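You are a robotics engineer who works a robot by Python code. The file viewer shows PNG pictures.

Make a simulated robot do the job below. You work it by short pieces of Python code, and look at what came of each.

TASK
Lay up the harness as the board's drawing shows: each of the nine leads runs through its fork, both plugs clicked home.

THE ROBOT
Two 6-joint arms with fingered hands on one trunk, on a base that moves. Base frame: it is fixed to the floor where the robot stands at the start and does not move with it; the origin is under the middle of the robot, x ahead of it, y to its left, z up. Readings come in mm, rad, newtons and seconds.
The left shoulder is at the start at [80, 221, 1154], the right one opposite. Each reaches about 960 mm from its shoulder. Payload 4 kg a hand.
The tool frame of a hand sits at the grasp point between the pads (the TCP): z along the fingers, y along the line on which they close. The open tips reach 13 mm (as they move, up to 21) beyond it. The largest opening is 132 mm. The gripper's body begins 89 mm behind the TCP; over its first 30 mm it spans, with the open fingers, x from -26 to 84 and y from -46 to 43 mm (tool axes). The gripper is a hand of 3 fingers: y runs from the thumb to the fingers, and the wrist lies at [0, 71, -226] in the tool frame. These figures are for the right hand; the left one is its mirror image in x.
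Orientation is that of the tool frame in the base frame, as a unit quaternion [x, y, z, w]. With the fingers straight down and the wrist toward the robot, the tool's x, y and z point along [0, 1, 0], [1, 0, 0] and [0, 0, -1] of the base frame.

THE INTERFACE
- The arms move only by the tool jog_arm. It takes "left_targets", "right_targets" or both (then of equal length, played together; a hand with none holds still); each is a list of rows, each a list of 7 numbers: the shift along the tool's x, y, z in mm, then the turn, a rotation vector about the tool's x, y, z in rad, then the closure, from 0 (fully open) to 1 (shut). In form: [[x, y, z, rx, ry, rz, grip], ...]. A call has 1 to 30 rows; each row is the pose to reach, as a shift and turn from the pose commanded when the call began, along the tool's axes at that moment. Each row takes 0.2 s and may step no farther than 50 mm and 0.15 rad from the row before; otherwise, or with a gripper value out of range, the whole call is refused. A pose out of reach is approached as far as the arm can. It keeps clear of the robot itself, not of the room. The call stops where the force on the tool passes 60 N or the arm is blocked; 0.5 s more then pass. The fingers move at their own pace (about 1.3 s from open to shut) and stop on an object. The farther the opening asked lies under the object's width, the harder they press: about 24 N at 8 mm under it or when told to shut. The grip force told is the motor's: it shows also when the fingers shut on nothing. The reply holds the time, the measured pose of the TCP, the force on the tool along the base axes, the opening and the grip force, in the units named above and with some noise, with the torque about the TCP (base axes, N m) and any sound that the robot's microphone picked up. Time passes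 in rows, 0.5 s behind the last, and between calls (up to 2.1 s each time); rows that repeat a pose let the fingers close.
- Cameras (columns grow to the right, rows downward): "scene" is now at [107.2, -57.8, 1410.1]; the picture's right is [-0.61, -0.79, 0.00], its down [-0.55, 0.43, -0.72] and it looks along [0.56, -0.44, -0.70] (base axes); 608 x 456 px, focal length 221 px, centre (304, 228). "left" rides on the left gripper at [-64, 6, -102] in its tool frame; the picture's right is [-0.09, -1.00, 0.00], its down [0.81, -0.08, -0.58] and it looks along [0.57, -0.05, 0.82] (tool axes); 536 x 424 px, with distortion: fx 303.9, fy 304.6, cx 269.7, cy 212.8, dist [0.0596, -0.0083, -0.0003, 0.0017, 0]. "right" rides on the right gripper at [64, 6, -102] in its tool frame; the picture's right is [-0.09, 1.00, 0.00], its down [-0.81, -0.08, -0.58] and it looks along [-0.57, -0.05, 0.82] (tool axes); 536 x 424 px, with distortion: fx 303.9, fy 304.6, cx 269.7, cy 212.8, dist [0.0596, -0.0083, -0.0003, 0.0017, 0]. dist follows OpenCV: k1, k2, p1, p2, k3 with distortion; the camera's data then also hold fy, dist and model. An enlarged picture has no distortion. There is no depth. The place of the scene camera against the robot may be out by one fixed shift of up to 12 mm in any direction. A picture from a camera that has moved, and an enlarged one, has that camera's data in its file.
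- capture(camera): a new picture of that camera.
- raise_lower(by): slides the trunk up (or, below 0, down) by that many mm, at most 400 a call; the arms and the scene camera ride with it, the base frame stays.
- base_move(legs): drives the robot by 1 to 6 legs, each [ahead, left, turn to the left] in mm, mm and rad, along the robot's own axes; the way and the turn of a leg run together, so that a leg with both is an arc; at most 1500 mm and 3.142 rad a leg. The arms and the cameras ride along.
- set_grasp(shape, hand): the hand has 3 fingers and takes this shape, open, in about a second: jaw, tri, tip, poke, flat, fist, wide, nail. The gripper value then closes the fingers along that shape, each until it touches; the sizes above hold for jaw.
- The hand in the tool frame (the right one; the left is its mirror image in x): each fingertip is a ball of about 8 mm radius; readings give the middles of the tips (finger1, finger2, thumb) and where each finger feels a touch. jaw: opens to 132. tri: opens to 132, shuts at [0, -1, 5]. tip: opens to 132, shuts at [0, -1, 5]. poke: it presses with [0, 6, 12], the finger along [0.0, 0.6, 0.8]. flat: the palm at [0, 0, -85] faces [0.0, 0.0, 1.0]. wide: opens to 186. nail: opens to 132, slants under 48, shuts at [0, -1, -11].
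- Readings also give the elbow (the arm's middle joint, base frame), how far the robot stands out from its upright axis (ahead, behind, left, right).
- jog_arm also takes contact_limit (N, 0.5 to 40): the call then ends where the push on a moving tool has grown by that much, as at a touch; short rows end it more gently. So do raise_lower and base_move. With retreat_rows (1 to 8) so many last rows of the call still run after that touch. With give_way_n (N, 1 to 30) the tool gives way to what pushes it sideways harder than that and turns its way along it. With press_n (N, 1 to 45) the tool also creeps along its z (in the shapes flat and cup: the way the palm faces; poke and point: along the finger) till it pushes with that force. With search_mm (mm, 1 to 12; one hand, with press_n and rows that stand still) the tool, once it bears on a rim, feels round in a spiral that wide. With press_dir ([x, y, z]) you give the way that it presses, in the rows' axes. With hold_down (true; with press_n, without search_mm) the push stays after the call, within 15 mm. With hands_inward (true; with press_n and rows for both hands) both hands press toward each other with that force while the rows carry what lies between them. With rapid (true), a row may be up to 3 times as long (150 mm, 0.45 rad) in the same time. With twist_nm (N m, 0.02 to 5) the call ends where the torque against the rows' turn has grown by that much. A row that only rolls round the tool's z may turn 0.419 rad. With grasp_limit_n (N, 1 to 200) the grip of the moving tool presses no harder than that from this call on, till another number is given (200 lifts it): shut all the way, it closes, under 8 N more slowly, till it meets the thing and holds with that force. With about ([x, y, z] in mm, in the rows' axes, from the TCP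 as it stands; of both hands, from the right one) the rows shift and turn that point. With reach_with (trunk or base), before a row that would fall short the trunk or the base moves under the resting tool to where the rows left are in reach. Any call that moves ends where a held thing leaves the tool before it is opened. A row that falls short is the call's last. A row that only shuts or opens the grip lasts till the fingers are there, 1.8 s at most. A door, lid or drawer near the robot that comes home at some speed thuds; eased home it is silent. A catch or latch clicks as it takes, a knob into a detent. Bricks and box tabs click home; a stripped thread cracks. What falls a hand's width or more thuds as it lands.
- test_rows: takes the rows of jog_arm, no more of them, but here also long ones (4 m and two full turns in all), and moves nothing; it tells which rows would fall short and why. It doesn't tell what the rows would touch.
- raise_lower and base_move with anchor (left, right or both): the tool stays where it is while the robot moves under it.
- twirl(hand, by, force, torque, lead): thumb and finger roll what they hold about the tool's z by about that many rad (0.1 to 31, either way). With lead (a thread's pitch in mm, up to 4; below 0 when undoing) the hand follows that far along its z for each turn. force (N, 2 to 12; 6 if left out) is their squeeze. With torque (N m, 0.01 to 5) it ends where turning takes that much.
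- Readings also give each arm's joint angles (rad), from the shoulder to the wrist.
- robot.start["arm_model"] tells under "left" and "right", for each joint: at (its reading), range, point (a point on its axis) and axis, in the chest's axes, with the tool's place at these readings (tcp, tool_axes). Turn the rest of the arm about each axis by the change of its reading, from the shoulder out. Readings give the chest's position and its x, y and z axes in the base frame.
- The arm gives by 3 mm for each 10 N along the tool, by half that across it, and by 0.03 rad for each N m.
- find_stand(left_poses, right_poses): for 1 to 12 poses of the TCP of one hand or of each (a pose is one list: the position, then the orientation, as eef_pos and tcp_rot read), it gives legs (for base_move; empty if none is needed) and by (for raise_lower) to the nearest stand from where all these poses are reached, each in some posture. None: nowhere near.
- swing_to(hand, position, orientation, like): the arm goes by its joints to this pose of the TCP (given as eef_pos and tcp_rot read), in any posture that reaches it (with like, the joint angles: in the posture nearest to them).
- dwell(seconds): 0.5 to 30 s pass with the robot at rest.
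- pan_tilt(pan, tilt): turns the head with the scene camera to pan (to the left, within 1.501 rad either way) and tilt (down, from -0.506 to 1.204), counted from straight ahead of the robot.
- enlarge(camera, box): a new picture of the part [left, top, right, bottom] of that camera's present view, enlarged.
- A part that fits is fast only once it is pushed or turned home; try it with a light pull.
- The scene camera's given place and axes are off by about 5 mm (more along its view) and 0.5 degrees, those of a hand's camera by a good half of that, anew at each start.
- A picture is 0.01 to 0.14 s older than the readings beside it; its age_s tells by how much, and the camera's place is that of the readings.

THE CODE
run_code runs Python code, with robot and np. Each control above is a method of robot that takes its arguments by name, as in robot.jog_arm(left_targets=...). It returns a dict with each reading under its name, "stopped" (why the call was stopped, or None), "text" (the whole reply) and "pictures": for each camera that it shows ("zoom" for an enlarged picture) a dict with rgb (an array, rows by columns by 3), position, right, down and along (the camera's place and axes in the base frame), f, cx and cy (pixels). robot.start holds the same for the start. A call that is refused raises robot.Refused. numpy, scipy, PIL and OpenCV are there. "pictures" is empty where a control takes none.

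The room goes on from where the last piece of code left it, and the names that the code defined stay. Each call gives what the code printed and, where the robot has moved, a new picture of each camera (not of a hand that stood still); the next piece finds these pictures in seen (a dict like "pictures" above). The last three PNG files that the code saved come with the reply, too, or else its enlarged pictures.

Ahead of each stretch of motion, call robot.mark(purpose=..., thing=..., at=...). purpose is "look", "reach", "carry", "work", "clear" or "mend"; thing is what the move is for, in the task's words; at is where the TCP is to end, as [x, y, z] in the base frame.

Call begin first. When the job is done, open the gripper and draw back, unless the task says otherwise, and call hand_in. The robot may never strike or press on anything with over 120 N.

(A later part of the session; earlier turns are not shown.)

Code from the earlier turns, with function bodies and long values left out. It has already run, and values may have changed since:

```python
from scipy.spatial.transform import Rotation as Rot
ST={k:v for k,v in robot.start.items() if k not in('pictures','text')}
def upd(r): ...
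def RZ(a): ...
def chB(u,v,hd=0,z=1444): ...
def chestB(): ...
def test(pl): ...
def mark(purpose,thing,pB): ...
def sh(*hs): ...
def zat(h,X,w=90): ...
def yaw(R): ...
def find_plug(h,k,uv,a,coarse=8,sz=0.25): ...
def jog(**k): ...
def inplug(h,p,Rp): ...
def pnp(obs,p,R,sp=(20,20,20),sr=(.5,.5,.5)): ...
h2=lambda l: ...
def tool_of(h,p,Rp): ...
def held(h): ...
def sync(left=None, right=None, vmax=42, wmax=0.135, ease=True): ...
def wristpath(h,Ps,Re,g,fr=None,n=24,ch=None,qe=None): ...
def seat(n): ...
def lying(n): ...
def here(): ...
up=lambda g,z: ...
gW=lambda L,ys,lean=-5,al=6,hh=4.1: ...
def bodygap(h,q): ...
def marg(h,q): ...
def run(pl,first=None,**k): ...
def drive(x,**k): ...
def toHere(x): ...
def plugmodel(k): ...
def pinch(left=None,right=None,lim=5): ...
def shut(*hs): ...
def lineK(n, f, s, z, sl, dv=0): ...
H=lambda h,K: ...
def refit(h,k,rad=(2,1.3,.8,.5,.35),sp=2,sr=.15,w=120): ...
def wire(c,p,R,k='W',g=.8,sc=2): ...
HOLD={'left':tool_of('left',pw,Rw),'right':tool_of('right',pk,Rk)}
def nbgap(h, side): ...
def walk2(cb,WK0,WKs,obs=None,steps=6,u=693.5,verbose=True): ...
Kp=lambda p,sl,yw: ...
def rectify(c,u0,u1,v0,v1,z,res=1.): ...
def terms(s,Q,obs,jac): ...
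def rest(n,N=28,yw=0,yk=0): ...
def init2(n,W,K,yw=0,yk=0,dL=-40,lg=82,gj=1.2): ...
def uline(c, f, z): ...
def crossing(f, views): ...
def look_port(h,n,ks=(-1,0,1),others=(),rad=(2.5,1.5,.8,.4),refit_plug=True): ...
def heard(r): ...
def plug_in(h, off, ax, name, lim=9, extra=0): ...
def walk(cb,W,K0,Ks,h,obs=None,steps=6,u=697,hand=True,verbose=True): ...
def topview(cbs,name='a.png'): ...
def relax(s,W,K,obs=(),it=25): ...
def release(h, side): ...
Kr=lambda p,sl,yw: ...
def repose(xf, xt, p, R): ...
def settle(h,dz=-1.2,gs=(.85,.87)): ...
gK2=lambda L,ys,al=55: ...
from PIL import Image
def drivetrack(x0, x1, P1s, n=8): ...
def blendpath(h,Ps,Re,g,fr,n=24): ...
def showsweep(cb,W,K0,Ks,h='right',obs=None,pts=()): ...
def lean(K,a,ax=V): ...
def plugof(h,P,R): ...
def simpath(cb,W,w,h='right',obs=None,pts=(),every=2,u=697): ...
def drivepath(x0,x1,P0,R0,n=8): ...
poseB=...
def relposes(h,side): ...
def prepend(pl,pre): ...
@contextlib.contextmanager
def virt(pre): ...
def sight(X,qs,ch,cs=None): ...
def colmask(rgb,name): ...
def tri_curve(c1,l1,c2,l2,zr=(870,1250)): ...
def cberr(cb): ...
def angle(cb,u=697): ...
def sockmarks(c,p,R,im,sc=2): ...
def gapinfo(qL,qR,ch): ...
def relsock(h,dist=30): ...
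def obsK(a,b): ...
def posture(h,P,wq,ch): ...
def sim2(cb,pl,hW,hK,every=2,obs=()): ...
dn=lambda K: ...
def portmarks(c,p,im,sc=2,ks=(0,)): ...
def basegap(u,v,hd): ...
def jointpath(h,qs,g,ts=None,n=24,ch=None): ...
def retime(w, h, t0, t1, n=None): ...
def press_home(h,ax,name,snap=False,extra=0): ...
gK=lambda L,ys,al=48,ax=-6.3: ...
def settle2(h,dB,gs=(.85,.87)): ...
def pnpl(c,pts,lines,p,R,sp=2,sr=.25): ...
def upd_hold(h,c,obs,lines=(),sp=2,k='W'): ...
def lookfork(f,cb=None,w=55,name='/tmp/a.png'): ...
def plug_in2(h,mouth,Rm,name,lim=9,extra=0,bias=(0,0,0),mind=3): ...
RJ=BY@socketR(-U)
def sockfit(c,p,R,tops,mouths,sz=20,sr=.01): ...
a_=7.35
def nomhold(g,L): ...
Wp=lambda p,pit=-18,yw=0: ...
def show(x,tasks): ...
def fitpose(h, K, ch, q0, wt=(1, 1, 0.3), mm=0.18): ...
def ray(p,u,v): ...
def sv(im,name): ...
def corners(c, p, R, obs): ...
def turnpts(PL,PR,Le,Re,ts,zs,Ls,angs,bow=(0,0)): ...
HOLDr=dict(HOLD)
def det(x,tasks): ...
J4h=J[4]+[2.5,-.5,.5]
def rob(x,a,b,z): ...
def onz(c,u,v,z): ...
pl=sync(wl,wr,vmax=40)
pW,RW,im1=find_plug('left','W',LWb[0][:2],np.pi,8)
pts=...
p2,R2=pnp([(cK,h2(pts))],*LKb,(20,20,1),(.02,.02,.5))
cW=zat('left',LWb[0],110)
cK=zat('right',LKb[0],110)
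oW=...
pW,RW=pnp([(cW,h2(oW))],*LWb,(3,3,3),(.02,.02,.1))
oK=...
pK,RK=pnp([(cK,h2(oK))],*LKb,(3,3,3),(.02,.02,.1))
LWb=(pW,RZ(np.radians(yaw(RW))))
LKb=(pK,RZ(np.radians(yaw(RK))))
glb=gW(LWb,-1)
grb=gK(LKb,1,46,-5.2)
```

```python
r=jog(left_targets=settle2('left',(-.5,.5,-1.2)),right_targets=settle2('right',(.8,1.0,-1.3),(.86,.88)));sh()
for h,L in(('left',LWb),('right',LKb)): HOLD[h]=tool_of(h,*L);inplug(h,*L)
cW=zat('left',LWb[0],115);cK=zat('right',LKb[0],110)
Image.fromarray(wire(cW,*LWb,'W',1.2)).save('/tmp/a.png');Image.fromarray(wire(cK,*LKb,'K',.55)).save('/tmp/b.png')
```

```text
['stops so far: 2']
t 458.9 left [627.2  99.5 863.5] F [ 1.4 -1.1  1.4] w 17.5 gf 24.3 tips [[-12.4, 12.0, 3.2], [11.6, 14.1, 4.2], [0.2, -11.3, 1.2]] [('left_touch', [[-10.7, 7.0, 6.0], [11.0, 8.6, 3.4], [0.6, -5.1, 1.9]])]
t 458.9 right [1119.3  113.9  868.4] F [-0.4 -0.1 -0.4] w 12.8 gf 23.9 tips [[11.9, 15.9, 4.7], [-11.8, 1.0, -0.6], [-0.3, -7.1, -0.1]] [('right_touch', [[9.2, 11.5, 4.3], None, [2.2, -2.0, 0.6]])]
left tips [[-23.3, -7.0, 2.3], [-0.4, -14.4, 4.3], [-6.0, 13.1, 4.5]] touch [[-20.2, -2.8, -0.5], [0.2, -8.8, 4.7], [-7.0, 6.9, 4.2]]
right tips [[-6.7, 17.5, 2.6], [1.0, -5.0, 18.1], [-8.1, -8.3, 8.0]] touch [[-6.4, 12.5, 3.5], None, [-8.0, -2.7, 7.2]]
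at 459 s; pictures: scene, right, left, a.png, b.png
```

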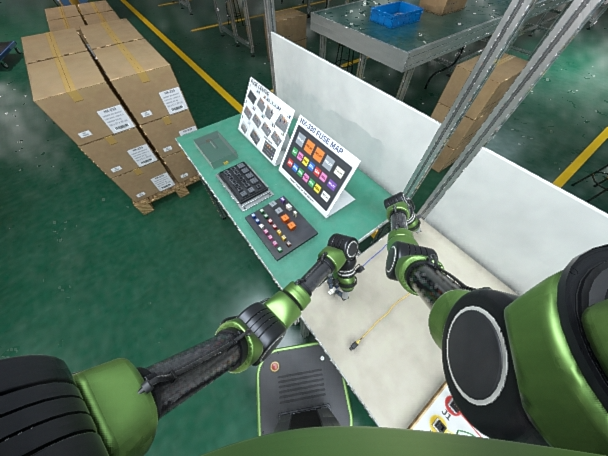

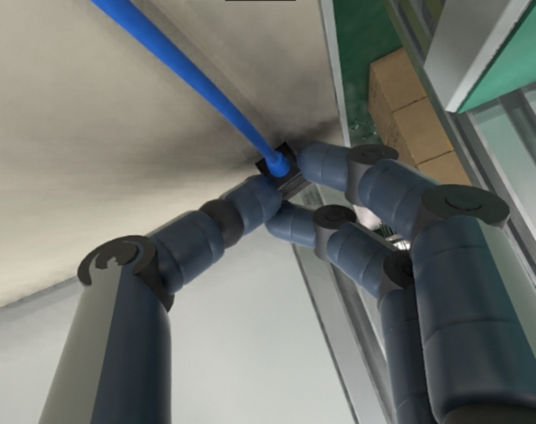

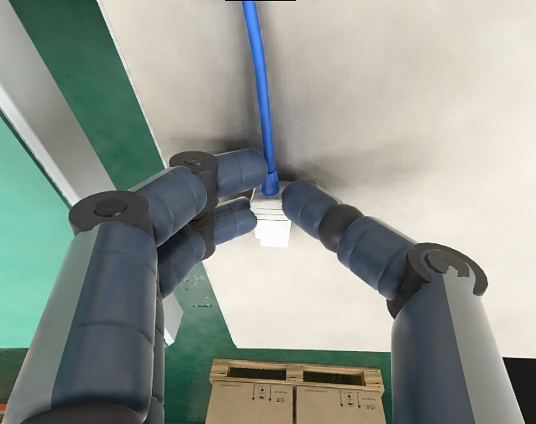

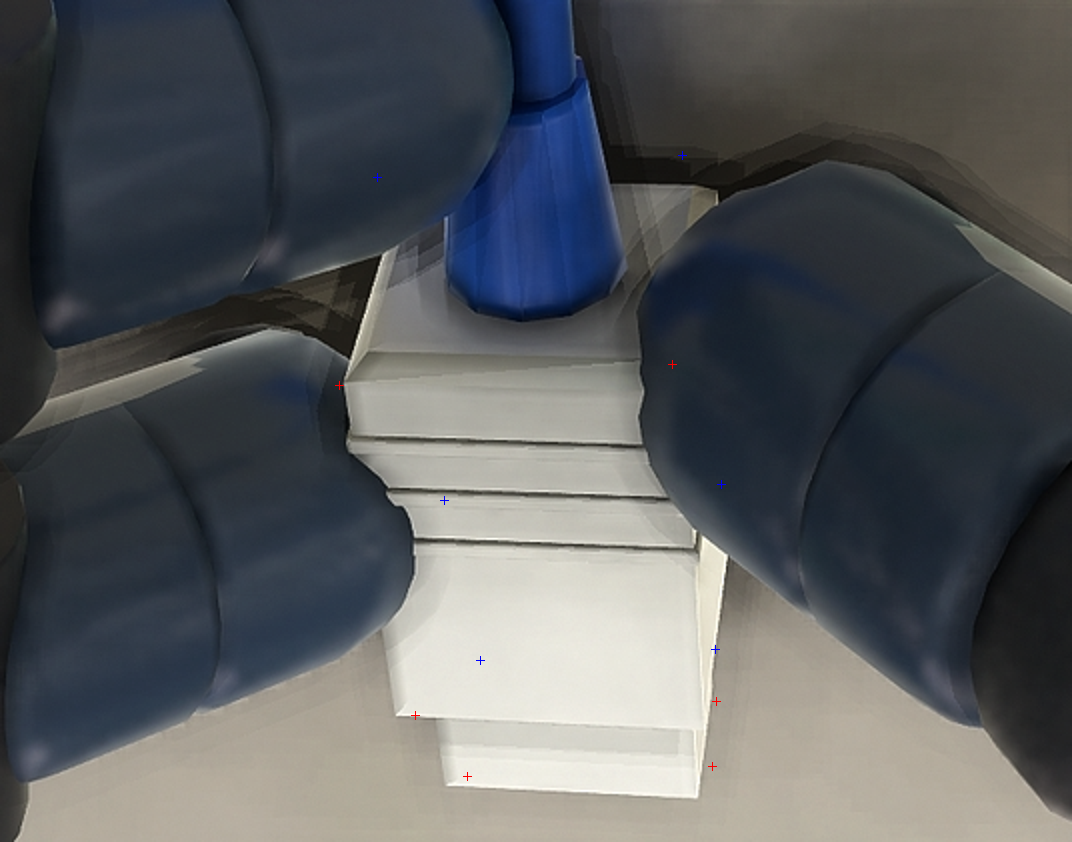

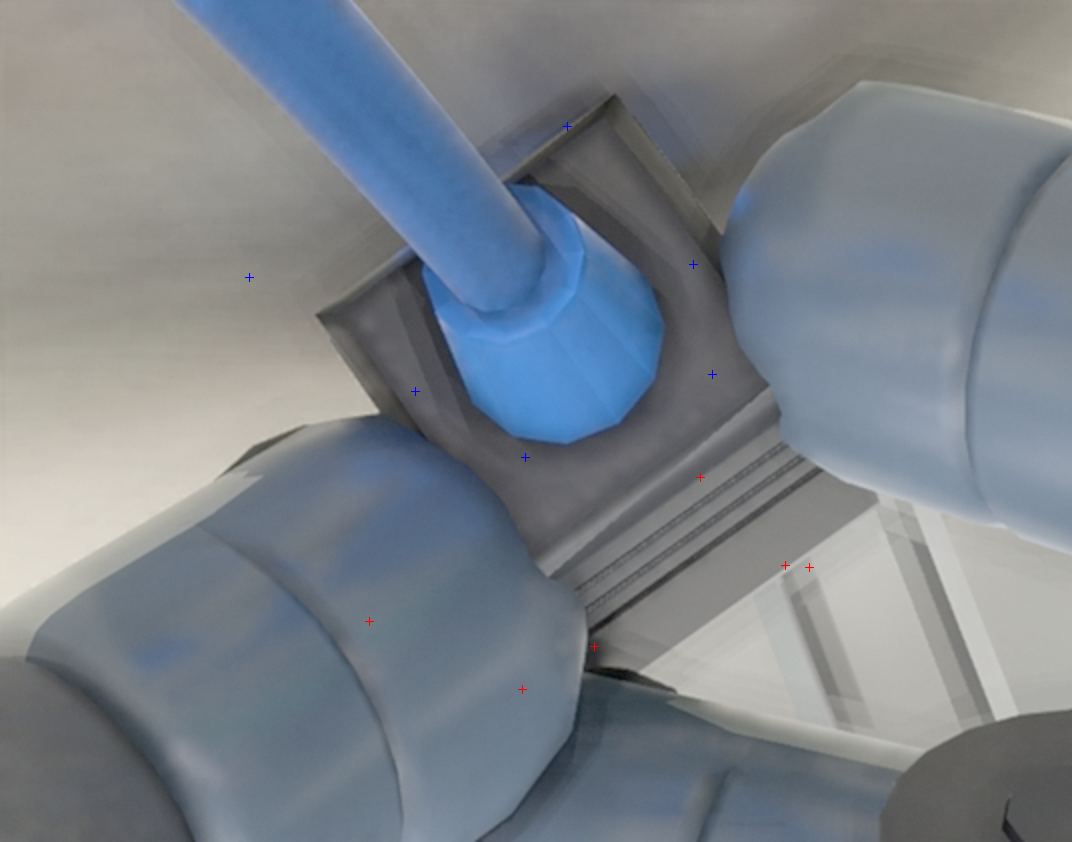

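```python
oW=[((-9.6,-7.3,7.8),(345,382)),((11,-7.3,7.8),(398,715)),((11,7.3,7.8),(703,729)),((19.3,-6.3,4.2),(447,785)),((19.3,6.3,4.2),(698,798)),((-9.6,7.3,-7.8),(718,190)),((-11,-6.1,6.6),(368,351))]
im=upd_hold('left',cW,oW,sp=4,k='W')
oK=[((-9.6,a_,-a_),(615,92)),((-9.6,-a_,-a_),(316,315))]
im=upd_hold('right',cK,oK,lines=[((-9.6,-a_,a_),(-9.6,a_,a_),[(556,576),(777,413)]),((-9.6,-a_,-a_),(-9.6,-a_,a_),[(378,412)]),((-9.6,a_,-a_),(-9.6,a_,a_),[(720,232)]),((11,-a_,a_),(11,a_,a_),[(640,669),(877,503)]),((-9.6,-a_,a_),(11,-a_,a_),[(600,640)])],sp=4,k='K');Image.fromarray(im).save('/tmp/b.png')
print(held('left'),held('right'))
```

```text
rms 0.16
left [1.1 0.3 0.1] [ 5.2 -0.7 -2.5]
left tips [[-24.0, -8.2, 3.2], [-0.8, -14.3, 5.5], [-7.6, 12.8, 3.3]] touch [[-21.1, -4.0, -0.0], [-0.4, -8.7, 5.4], [-8.3, 6.6, 3.6]]
rms 0.14
right [-1.4  4.4  0.8] [-12.6   1.8   1.4]
right tips [[-5.1, 12.6, 4.4], [1.7, -13.0, 14.9], [-7.3, -13.8, 4.0]] touch [[-4.9, 7.4, 4.2], None, [-6.9, -8.1, 4.5]]
(array([617.225, 101.191, 857.323]), array([[-1.   , -0.024,  0.013],
       [ 0.025, -0.996,  0.091],
       [ 0.011,  0.091,  0.996]])) (array([1124.285,  119.985,  859.627]), array([[ 0.999, -0.046,  0.024],
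       [ 0.04 ,  0.975,  0.218],
       [-0.033, -0.217,  0.976]]))
at 459 s; pictures: b.png
```

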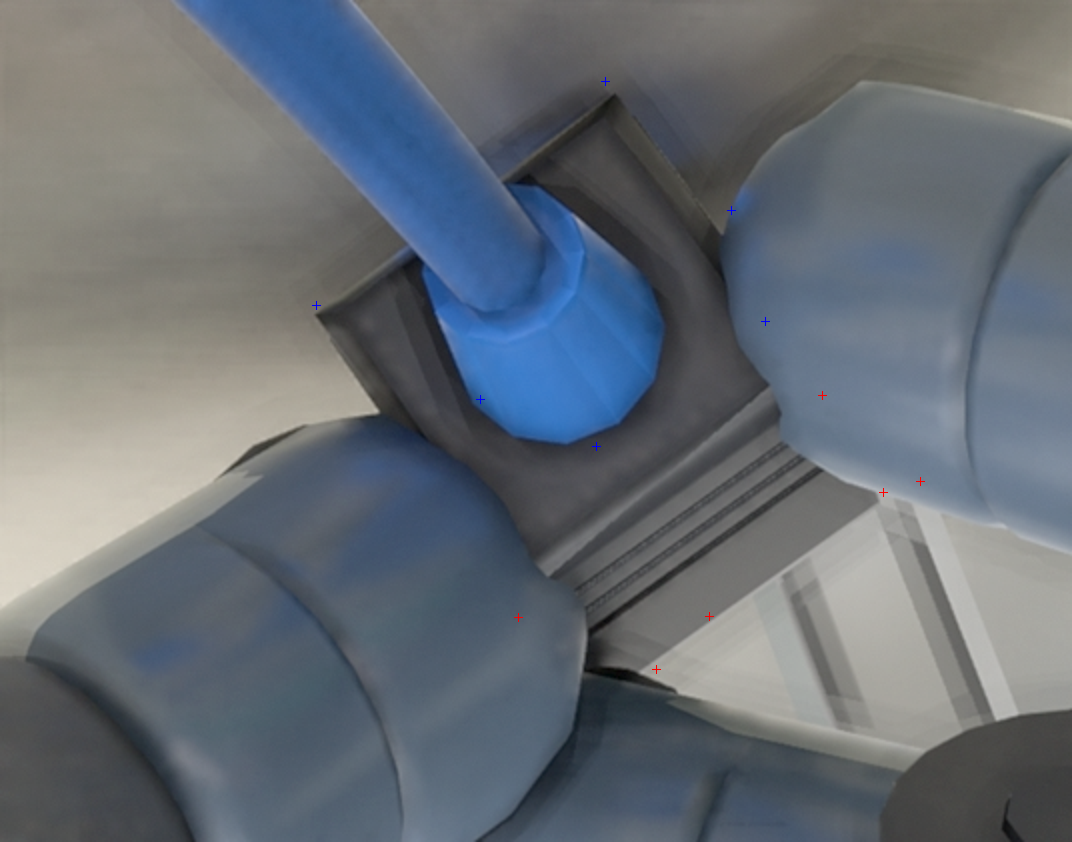

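```python
x0=here();xr=np.r_[x0[:3],1565];xl=[215,-365,-.63,1565];cl_=chB(*xl);cr_=chB(*xr);dz=1565-x0[3]
print('lay stand checks',basegap(*xl[:3]))
hl=HOLD['left'];HOLD['left']=HOLDr['left']
fitpose('left',seat(2),cl_,[-.3,.3,1.4,-.5,-1.8,-.8],wt=(5,5,5));HOLD['left']=hl
fitpose('left',seat(2),cl_,[-.3,.3,1.4,-.5,-1.8,-.8],wt=(5,5,5));fitpose('right',(J4h+[0,0,11],RJ),cl_,[-.9,-.1,1.5,1,-.4,1.2],wt=(5,5,5))
for W_,K_ in((Wp([808,-618,1040],-22),Kp([425,-565,1070],45,-10)),(Wp([808,-620,970],-20),Kp([425,-560,1015],50,-10))):
    a=fitpose('left',W_,cl_,[-.3,.3,1.4,-.5,-1.8,-.8],wt=(.6,1,.3));b=fitpose('right',K_,cl_,[-.5,-.3,2.3,.6,-1.5,2],wt=(1,1,.3));print('   gap',gapinfo(a[0],b[0],cl_))
A1=fitpose('left',Wp([780,-585,1115],-22,12),cl_,[-.3,.3,1.4,-.8,-1.8,-.8],wt=(.6,1,.3));B1=fitpose('right',Kp([378,-680,1125],38,14),cl_,[-.5,-.3,2.3,.6,-1.5,2]);print(gapinfo(A1[0],B1[0],cl_))
Le=repose(xl,xr,*A1[1]);Re=repose(xl,xr,*B1[1]);print(Le[0].round(),Re[0].round())
print(drivetrack(xr,xl,[A1[1][0],B1[1][0],(A1[1][0]+B1[1][0])/2]))
```

```text
lay stand checks 181.90697063496197
left [ 0.09  0.55  0.75 -0.27 -1.58 -1.2 ] m 0.30 [ 847. -523.  899.] nose [ 1.   -0.01  0.  ] top [0. 0. 1.]
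left [-0.05  0.39  1.01 -0.53 -1.59 -0.99] m 0.42 [ 847. -523.  899.] nose [ 1.   -0.01  0.  ] top [-0.  0.  1.]
right [-0.8  -0.42  1.63  1.38 -0.3   0.9 ] m 0.69 [ 521. -537.  896.] nose [-0.  0. -1.] top [-1.    0.01  0.  ]
left [-0.36  0.3   1.46 -0.78 -1.83 -0.79] m 0.18 [ 808. -618. 1040.] nose [ 0.93 -0.    0.38] top [-0.38  0.03  0.93]
right [-0.66 -0.3   2.33  0.38 -1.61  2.41] m 0.24 [ 425. -565. 1070.] nose [-0.7   0.12 -0.71] top [-0.7   0.12  0.71]
   gap (42, 1, 4)
left [-0.35  0.34  1.21 -0.74 -1.71 -0.67] m 0.30 [ 808. -620.  970.] nose [ 0.94 -0.    0.34] top [-0.34  0.    0.94]
right [-0.7  -0.4   2.23  0.36 -1.33  2.34] m 0.34 [ 425. -560. 1015.] nose [-0.63  0.11 -0.77] top [-0.75  0.13  0.64]
   gap (54, 1, 4)
left [-0.33  0.07  1.94 -0.66 -1.83 -0.7 ] m 0.18 [ 780. -585. 1115.] nose [0.89 0.18 0.42] top [-0.46  0.29  0.84]
right [-0.82 -0.31  2.39 -0.32 -1.83  2.38] m 0.18 [ 378. -680. 1125.] nose [-0.77 -0.21 -0.59] top [-0.58  0.63  0.52]
(101, 2, 3)
[ 450.  456. 1115.] [ 585.   82. 1127.]
[[ 450.  456.  585.   82.  517.  269.   36.]
 [ 583.  379.  635.  -15.  609.  182.   48.]
 [ 696.  276.  664. -120.  680.   78.   56.]
 [ 785.  152.  670. -229.  727.  -39.   57.]
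 [ 845.   11.  653. -337.  749. -163.   88.]
 [ 875. -139.  614. -438.  745. -289.  138.]
 [ 872. -292.  554. -530.  713. -411.  180.]
 [ 838. -441.  477. -606.  657. -524.  177.]
 [ 772. -579.  384. -665.  578. -622.  178.]]
at 459 s; pictures: none, as the robot has not moved
```

```python
mark('carry','blue lead',poseB('left')[0]+[0,0,dz]);r=upd(robot.raise_lower(by=float(dz)));print(r['stopped'],here());sh()
xr=here();ch=chestB();xl=[225,-345,-.72,xr[3]];cl_=chB(*xl)
A1=fitpose('left',Wp([780,-585,1115],-22,12),cl_,[-.3,.3,1.4,-.8,-1.8,-.8],wt=(.6,1,.3));B1=fitpose('right',Kp([378,-680,1125],38,14),cl_,[-.5,-.3,2.3,.6,-1.5,2]);print(gapinfo(A1[0],B1[0],cl_))
Le=repose(xl,xr,*A1[1]);Re=repose(xl,xr,*B1[1]);print(Le[0].round(),Re[0].round())
print(drivetrack(xr,xl,[A1[1][0],B1[1][0],(A1[1][0]+B1[1][0])/2]))
PL,PR=poseB('left')[0],poseB('right')[0]
fs=[.06,.25,.5,.76]
l_,r_=turnpts(PL,PR,Le[0],Re[0],[.12,.33,.57,.8],[985,1030,1068,1097],[465,440,425,415],fs,bow=(0,0))
wl=wristpath('left',l_,Le[1],1,fs+[1],qe=A1[0],n=36);wr=wristpath('right',r_,Re[1],1,fs+[1],qe=B1[0],n=36)
pl=sync(wl,wr,vmax=42)
print(np.c_[pl['left'][0],pl['right'][0]].round()[::2])
cb=init2('blue',held('left'),held('right'),dL=-42,lg=80);cbe=sim2(cb,pl,'left','right')
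cW=zat('left',held('left')[0],120);cK=zat('right',held('right')[0],110)
Image.fromarray(wire(cW,*held('left'),'W',1.2)).save('/tmp/a.png');Image.fromarray(wire(cK,*held('right'),'K',.55)).save('/tmp/b.png')
```

```text
None [ 303.878 -121.84     1.068 1564.7  ]
t 460.5 left [627.4 101.9 950.2] F [ 0.6  1.3 -0.3] w 17.2 gf 23.6 tips [[-12.4, 12.0, 3.2], [11.6, 14.1, 4.2], [0.2, -11.3, 1.2]] [('left_touch', [[-11.6, 7.3, 4.6], [10.8, 9.0, 3.5], [1.0, -4.5, 2.1]])]
t 460.5 right [1119.9  112.3  954.5] F [-2.2 -0.1 -0.4] w 10.0 gf 23.9 tips [[12.1, 15.5, 5.2], [-12.1, 0.0, 0.0], [0.2, -6.7, 0.6]] [('right_touch', [[9.3, 10.4, 3.4], None, [1.8, -2.2, 2.4]])]
left [-0.28  0.03  1.98 -0.65 -1.83 -0.66] m 0.18 [ 780. -585. 1115.] nose [0.89 0.19 0.42] top [-0.46  0.32  0.83]
right [ 0.31 -0.35  2.39  1.12 -1.83  1.98] m 0.05 [ 379. -680. 1124.] nose [-0.34  0.53 -0.78] top [-0.88  0.12  0.46]
(235, 3, 4)
[ 419.  460. 1115.] [ 594.   98. 1135.]
[[ 419.  460.  594.   98.  507.  279.   36.]
 [ 560.  390.  650.   -2.  605.  194.   49.]
 [ 681.  291.  683. -112.  682.   89.   49.]
 [ 778.  167.  690. -226.  734.  -30.   48.]
 [ 845.   24.  672. -339.  758. -157.   80.]
 [ 878. -129.  630. -445.  754. -287.  131.]
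 [ 877. -286.  564. -539.  721. -413.  164.]
 [ 841. -439.  480. -617.  661. -528.  158.]
 [ 772. -580.  381. -674.  576. -627.  156.]]
left rows 24 ikerr 0.000 marg 0.17 dq 0.19 low 161 qend [-0.28  0.03  1.98 -0.65 -1.83 -0.66]
right rows 24 ikerr 0.000 marg -0.01 dq 0.23 low 102 qend [ 0.31 -0.35  2.39  1.12 -1.83  1.98]
armgap 59 at 1
dist [489. 467. 454. 444. 436. 431. 426. 421. 418. 414. 409. 404.]
[[ 625.  104.  954. 1114.  114.  959.]
 [ 600.  135.  982. 1067.  117.  988.]
 [ 579.  164. 1001. 1031.  114. 1007.]
 [ 552.  203. 1021.  987.  109. 1027.]
 [ 529.  239. 1038.  944.  104. 1044.]
 [ 507.  274. 1052.  901.   99. 1058.]
 [ 486.  310. 1066.  854.   94. 1072.]
 [ 469.  344. 1078.  805.   92. 1084.]
 [ 452.  378. 1090.  755.   90. 1094.]
 [ 439.  408. 1099.  704.   89. 1106.]
 [ 428.  436. 1108.  649.   92. 1120.]
 [ 420.  457. 1114.  603.   97. 1133.]]
1 low [854. 118. 909.] T 406 at697 [0. 0.]
3 low [835. 135. 912.] T 282 at697 [0. 0.]
5 low [805. 151. 923.] T 259 at697 [0. 0.]
7 low [770. 169. 937.] T 249 at697 [0. 0.]
9 low [726. 188. 950.] T 250 at697 [0. 0.]
11 low [696. 202. 964.] T 255 at697 [0. 0.]
13 low [652. 225. 978.] T 262 at697 [0. 0.]
15 low [625. 241. 993.] T 270 at697 [0. 0.]
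17 low [ 588.  268. 1008.] T 281 at697 [0. 0.]
19 low [ 554.  298. 1020.] T 293 at697 [0. 0.]
21 low [ 532.  314. 1027.] T 300 at697 [0. 0.]
23 low [ 519.  321. 1028.] T 302 at697 [0. 0.]
at 461 s; pictures: scene, right, left, a.png, b.png
```

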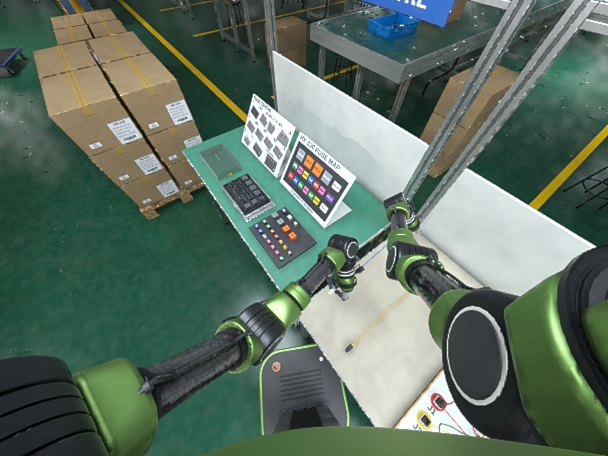

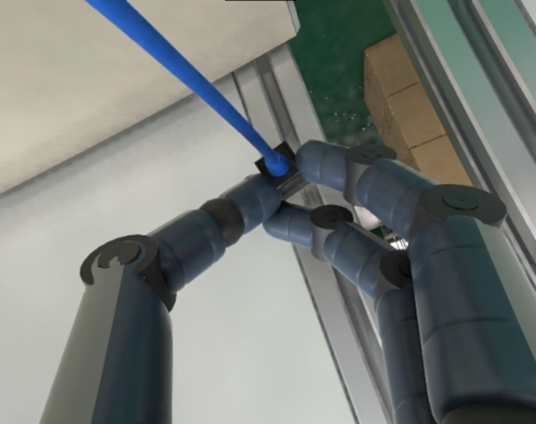

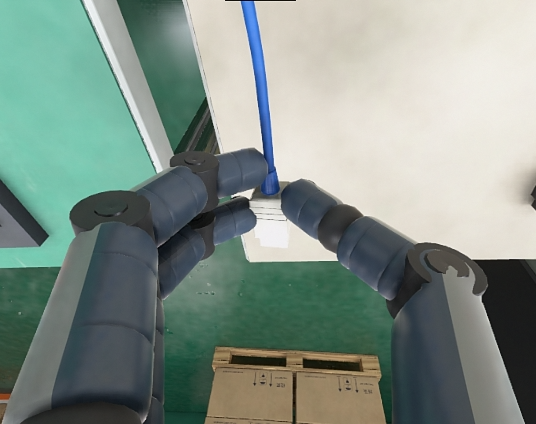

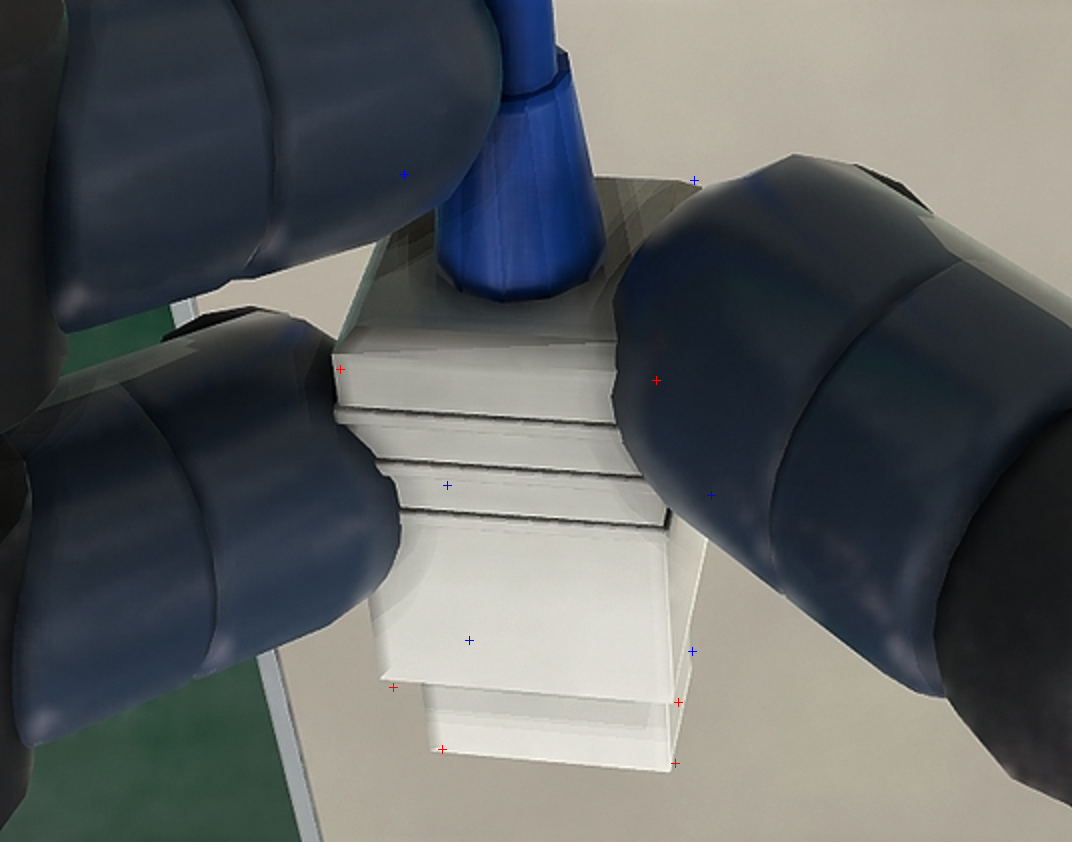

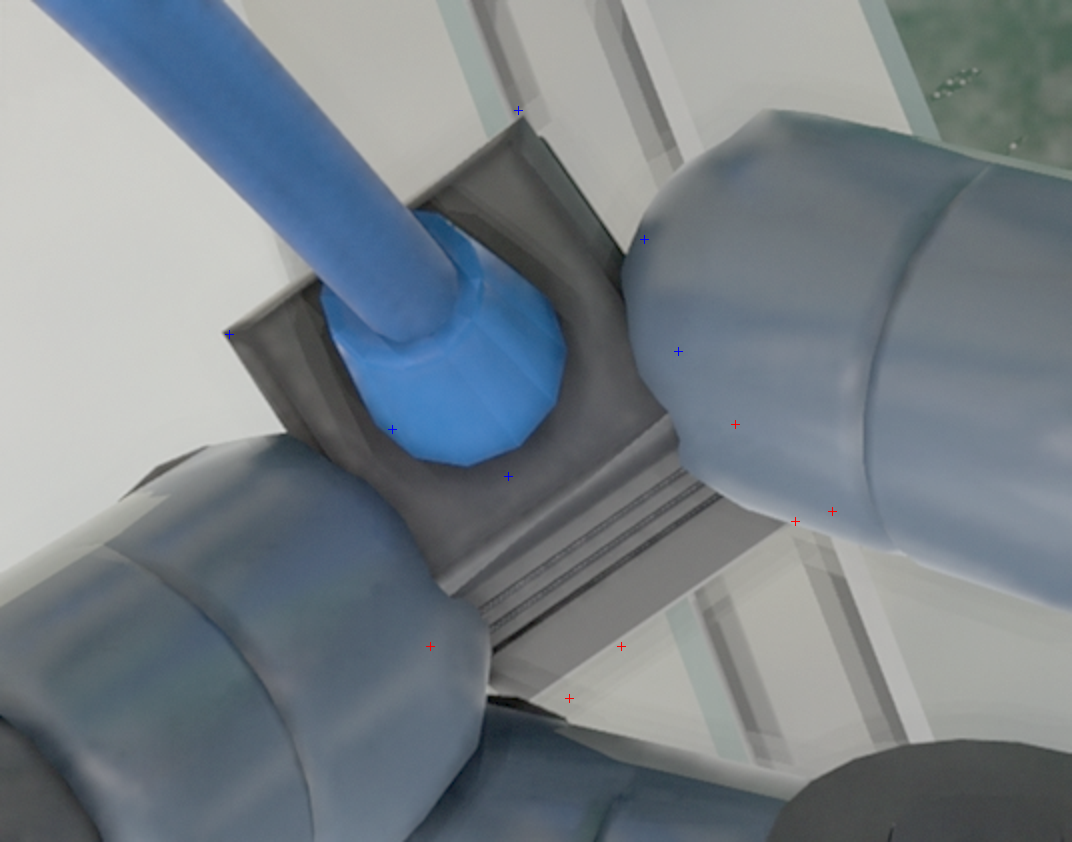

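```python
for Kc in (Kp([410,-600,1105],45,0),Kp([400,-640,1100],48,5),Kp([420,-570,1110],45,-5)):
    B1=fitpose('right',Kc,cl_,[-.7,-.3,2.3,.3,-1.7,2.3]);print('  ',gapinfo(A1[0],B1[0],cl_))
A1=fitpose('left',Wp([805,-590,1112],-22,0),cl_,[-.3,.3,1.4,-.8,-1.8,-.8],wt=(.6,1,.3));B1=fitpose('right',Kp([410,-600,1105],45,0),cl_,[-.7,-.3,2.3,.3,-1.7,2.3]);print(gapinfo(A1[0],B1[0],cl_))
Le=repose(xl,xr,*A1[1]);Re=repose(xl,xr,*B1[1]);print(Le[0].round(),Re[0].round())
print(drivetrack(xr,xl,[A1[1][0],B1[1][0],(A1[1][0]+B1[1][0])/2]))
l_,r_=turnpts(PL,PR,Le[0],Re[0],[.12,.33,.57,.8],[985,1028,1062,1090],[465,440,425,412],fs,bow=(0,0))
wl=wristpath('left',l_,Le[1],1,fs+[1],qe=A1[0],n=36);wr=wristpath('right',r_,Re[1],1,fs+[1],qe=B1[0],n=36)
pl=sync(wl,wr,vmax=42)
print(np.c_[pl['left'][0],pl['right'][0]].round()[::2])
cbe=sim2(cb,pl,'left','right',every=4);test(pl)
print([ (plugof('right',pl['right'][0][i],pl['right'][1][i])[1][:,0].round(1).tolist(),plugof('left',pl['left'][0][i],pl['left'][1][i])[1][:,0].round(1).tolist()) for i in range(0,len(pl['left'][0]),4)])
```

```text
right [-0.66 -0.23  2.39  0.27 -1.83  2.31] m 0.18 [ 410. -600. 1105.] nose [-0.73  0.01 -0.68] top [-0.66  0.24  0.71]
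   (94, 2, 4)
right [-0.57 -0.26  2.39  0.23 -1.83  2.18] m 0.18 [ 400. -640. 1100.] nose [-0.74 -0.05 -0.68] top [-0.66  0.28  0.7 ]
   (117, 2, 3)
right [-0.63 -0.22  2.39  0.45 -1.83  2.33] m 0.18 [ 420. -570. 1110.] nose [-0.72  0.07 -0.69] top [-0.69  0.09  0.72]
   (82, 2, 4)
left [-0.24  0.12  1.89 -0.71 -1.83 -0.92] m 0.18 [ 805. -590. 1112.] nose [ 0.91 -0.01  0.42] top [-0.4   0.23  0.89]
right [-0.66 -0.23  2.39  0.27 -1.83  2.31] m 0.18 [ 410. -600. 1105.] nose [-0.73  0.01 -0.68] top [-0.66  0.24  0.71]
(97, 1, 4)
[ 417.  486. 1113.] [ 504.  112. 1112.]
[[ 417.  486.  504.  112.  461.  299.   36.]
 [ 563.  415.  566.   32.  564.  224.   49.]
 [ 691.  314.  608.  -60.  649.  127.   49.]
 [ 792.  188.  629. -159.  710.   15.   48.]
 [ 863.   42.  627. -260.  745. -109.   80.]
 [ 900. -116.  603. -358.  752. -237.  131.]
 [ 902. -279.  558. -448.  730. -363.  164.]
 [ 867. -437.  494. -527.  680. -482.  158.]
 [ 797. -584.  414. -589.  606. -586.  156.]]
left rows 20 ikerr 0.000 marg 0.17 dq 0.20 low 161 qend [-0.24  0.13  1.89 -0.71 -1.83 -0.92]
right rows 20 ikerr 0.000 marg 0.13 dq 0.23 low 101 qend [-0.66 -0.23  2.39  0.27 -1.83  2.31]
armgap 58 at 1
dist [490. 467. 452. 441. 433. 427. 418. 413. 402. 387.]
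[[ 624.  105.  954. 1114.  114.  959.]
 [ 594.  141.  983. 1060.  116.  989.]
 [ 566.  181. 1004. 1013.  112. 1010.]
 [ 531.  235. 1026.  951.  102. 1032.]
 [ 503.  283. 1043.  892.   94. 1049.]
 [ 475.  336. 1059.  821.   86. 1065.]
 [ 453.  387. 1074.  743.   86. 1081.]
 [ 436.  431. 1088.  663.   86. 1094.]
 [ 425.  463. 1101.  583.   93. 1105.]
 [ 418.  483. 1111.  517.  109. 1111.]]
3 low [825. 139. 912.] T 279 at697 [0. 0.]
7 low [738. 180. 936.] T 246 at697 [0. 0.]
11 low [631. 229. 961.] T 255 at697 [0. 0.]
15 low [527. 281. 985.] T 272 at697 [0. 0.]
19 low [460. 330. 984.] T 270 at697 [0. 0.]
every row is in reach
[([1.0, 0.0, 0.0], [-1.0, 0.0, -0.0]), ([1.0, -0.2, 0.2], [-0.9, 0.2, -0.4]), ([0.9, -0.5, 0.0], [-0.8, 0.4, -0.3]), ([0.7, -0.6, -0.4], [-0.7, 0.7, 0.0]), ([0.3, -0.7, -0.7], [-0.4, 0.8, 0.3])]
at 461 s; pictures: scene
```

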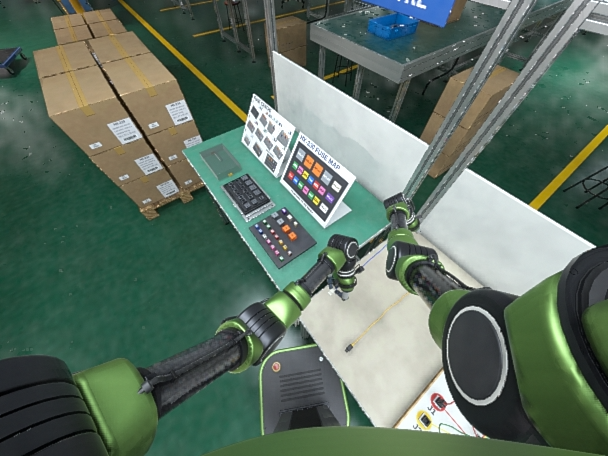

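```python
mark('carry','blue lead',pl['left'][0][-1]);r=run(pl);sh()
if not r['stopped'] and ST['left_grip_width']>10 and ST['right_grip_width']>6:
    mark('carry','blue lead, over fork B',A1[1][0]);drive(xl);sh()
cW=zat('left',held('left')[0]+held('left')[1][:,0]*4,130);cK=zat('right',held('right')[0],110)
Image.fromarray(wire(cW,*held('left'),'W',1.4)).save('/tmp/b.png');Image.fromarray(wire(cK,*held('right'),'K',.55)).save('/tmp/c.png')
cb=init2('blue',held('left'),held('right'),dL=-42,lg=80);print(held('left')[0].round(),held('right')[0].round(),cb.at(697))
c=lookfork('B',cb,120)
```

```text
['stops so far: 2']
t 465.9 left [ 416.8  483.8 1115.5] F [ 0.1  0.  -0.2] w 16.7 gf 23.8 tips [[-12.4, 12.0, 3.2], [11.6, 14.1, 4.2], [0.2, -11.3, 1.2]] [('left_touch', [[-11.2, 6.4, 5.4], [11.4, 9.1, 2.5], [1.7, -5.1, 2.0]])]
t 465.9 right [ 503.3  113.9 1113.6] F [0.8 0.  0.2] w 8.3 gf 24.0 tips [[11.9, 14.0, 4.9], [-12.0, -0.8, -0.7], [0.4, -8.9, 2.5]] [('right_touch', [[8.9, 9.3, 3.5], None, [2.1, -4.4, 2.8]])]
drive None [ 222.35 -343.85   -0.74 1564.8 ]
t 470.5 left [ 783.8 -598.4 1115.4] F [-0.8  0.9  0.7] w 16.5 gf 23.4 tips [[-12.0, 11.4, 2.6], [11.6, 14.1, 4.2], [0.1, -9.9, -0.4]] [('left_touch', [[-10.7, 6.3, 6.9], [10.8, 10.1, 3.5], [0.7, -4.1, 2.1]])]
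t 470.5 right [ 403.7 -596.9 1112.6] F [-0.2 -0.2 -0.1] w 8.2 gf 24.5 tips [[11.4, 13.6, 4.2], [-12.0, -0.8, -0.7], [0.4, -8.9, 2.5]] [('right_touch', [[9.1, 9.9, 4.7], None, [2.3, -4.4, 2.5]])]
[ 795. -602. 1115.] [ 403. -606. 1105.] [ 697.    -600.336 1020.071]
at 475 s; pictures: scene, right, left, b.png, c.png, a.png
```

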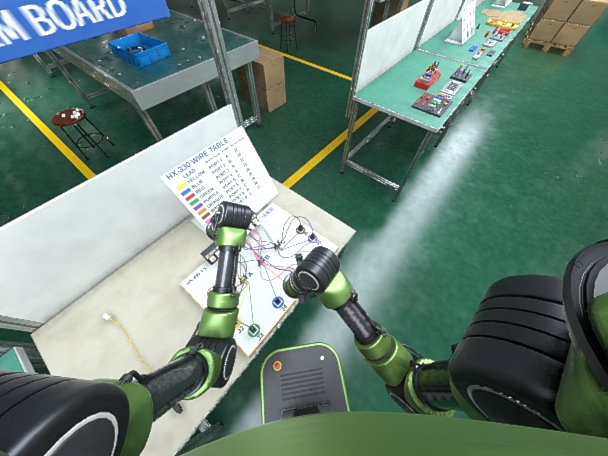

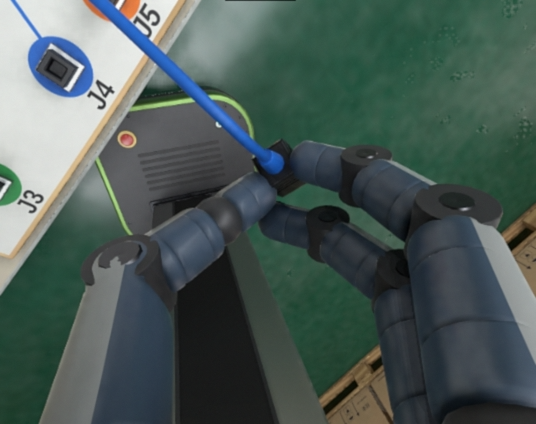

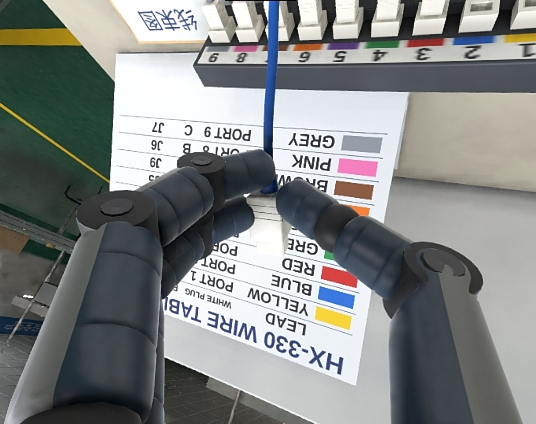

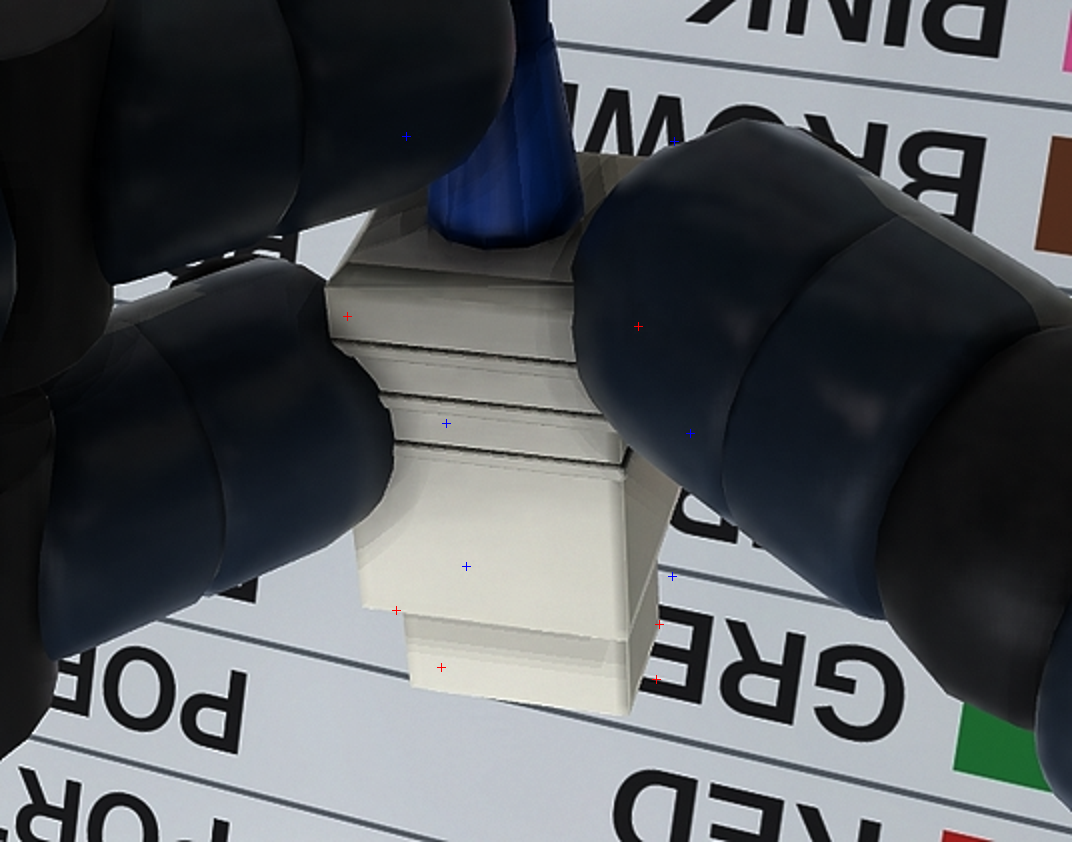

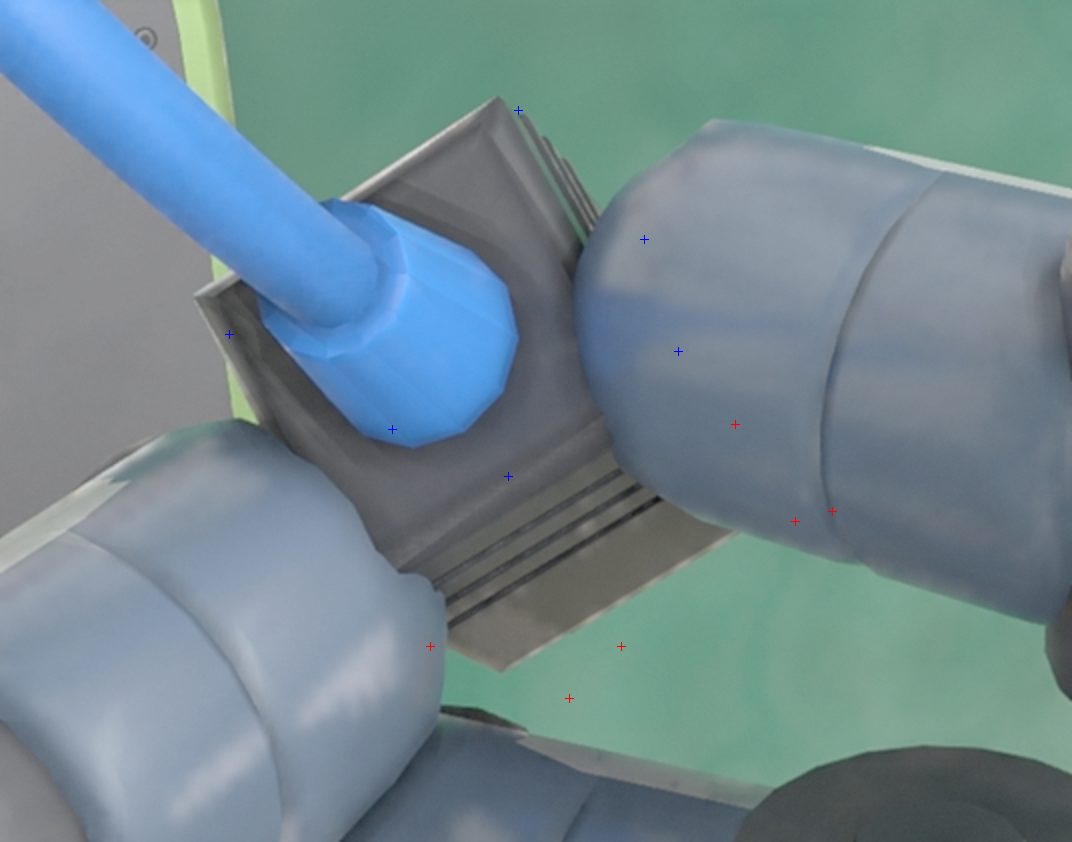

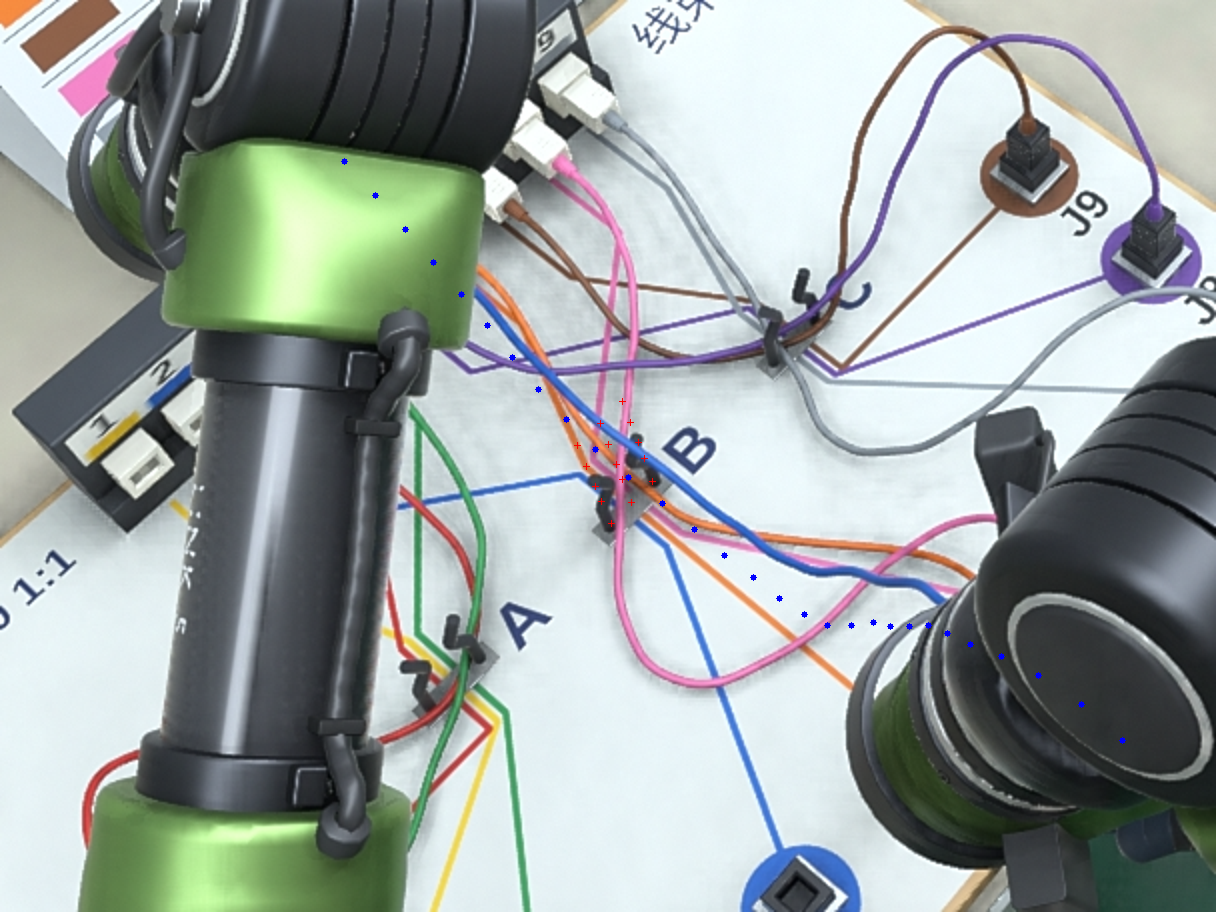

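```python
oW=[((-9.6,-7.3,7.8),(326,287)),((11,-7.3,7.8),(362,606)),((11,7.3,7.8),(629,640)),((19.3,-6.3,4.2),(411,686)),((19.3,6.3,4.2),(629,716)),((19.3,6.3,-4.2),(659,632)),((-11,-6.1,6.6),(349,263))]
im=upd_hold('left',cW,oW,lines=[((11,7.3,-7.8),(11,7.3,7.8),[(680,490)])],sp=2,k='W')
oK=[((-9.6,a_,-a_),(498,96)),((-9.6,-a_,-a_),(194,295)),((11,-a_,a_),(502,672))]
im=upd_hold('right',cK,oK,lines=[((-9.6,-a_,a_),(-9.6,a_,a_),[(420,574),(612,449)]),((-9.6,-a_,-a_),(-9.6,-a_,a_),[(258,423)]),((11,-a_,a_),(11,a_,a_),[(733,535)]),((-9.6,-a_,a_),(11,-a_,a_),[(448,647)])],sp=2,k='K')
W0,K0=held('left'),held('right');print(W0[1].round(2),K0[1].round(2))
cb=init2('blue',W0,K0,dL=-42,lg=80);print(cb.at(697),cb.X.round()[::3].tolist(),cb.th0 if np.ndim(cb.th0)==0 else 'rest')
c=lookfork('B',cb,120)
```

```text
rms 0.21
left [ 1.  -0.9 -0.4] [ 5.7 -7.2  0.2]
left tips [[-23.8, -6.0, 7.8], [-1.0, -12.7, 7.3], [-8.4, 13.1, 5.3]] touch [[-21.9, -2.5, 2.3], [-1.1, -8.6, 6.9], [-8.8, 6.9, 4.4]]
rms 0.08
right [-0.6 -1.  -1.7] [ 4.6 -0.5 -0.7]
right tips [[-5.3, 11.7, 4.8], [2.1, -12.3, 17.0], [-5.5, -13.4, 3.9]] touch [[-4.5, 7.4, 4.4], None, [-5.5, -8.6, 4.5]]
[[ 0.85  0.07 -0.52]
 [-0.    0.99  0.14]
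 [ 0.53 -0.12  0.84]] [[-0.73 -0.25 -0.63]
 [ 0.04 -0.94  0.33]
 [-0.68  0.22  0.7 ]]
[ 697.    -603.242 1012.563] [[778.0, -603.0, 1104.0], [743.0, -603.0, 1068.0], [713.0, -603.0, 1029.0], [675.0, -604.0, 996.0], [627.0, -607.0, 982.0], [579.0, -605.0, 993.0], [541.0, -607.0, 1025.0], [512.0, -609.0, 1065.0], [480.0, -606.0, 1104.0], [436.0, -606.0, 1123.0]] rest
at 478 s; pictures: a.png
```

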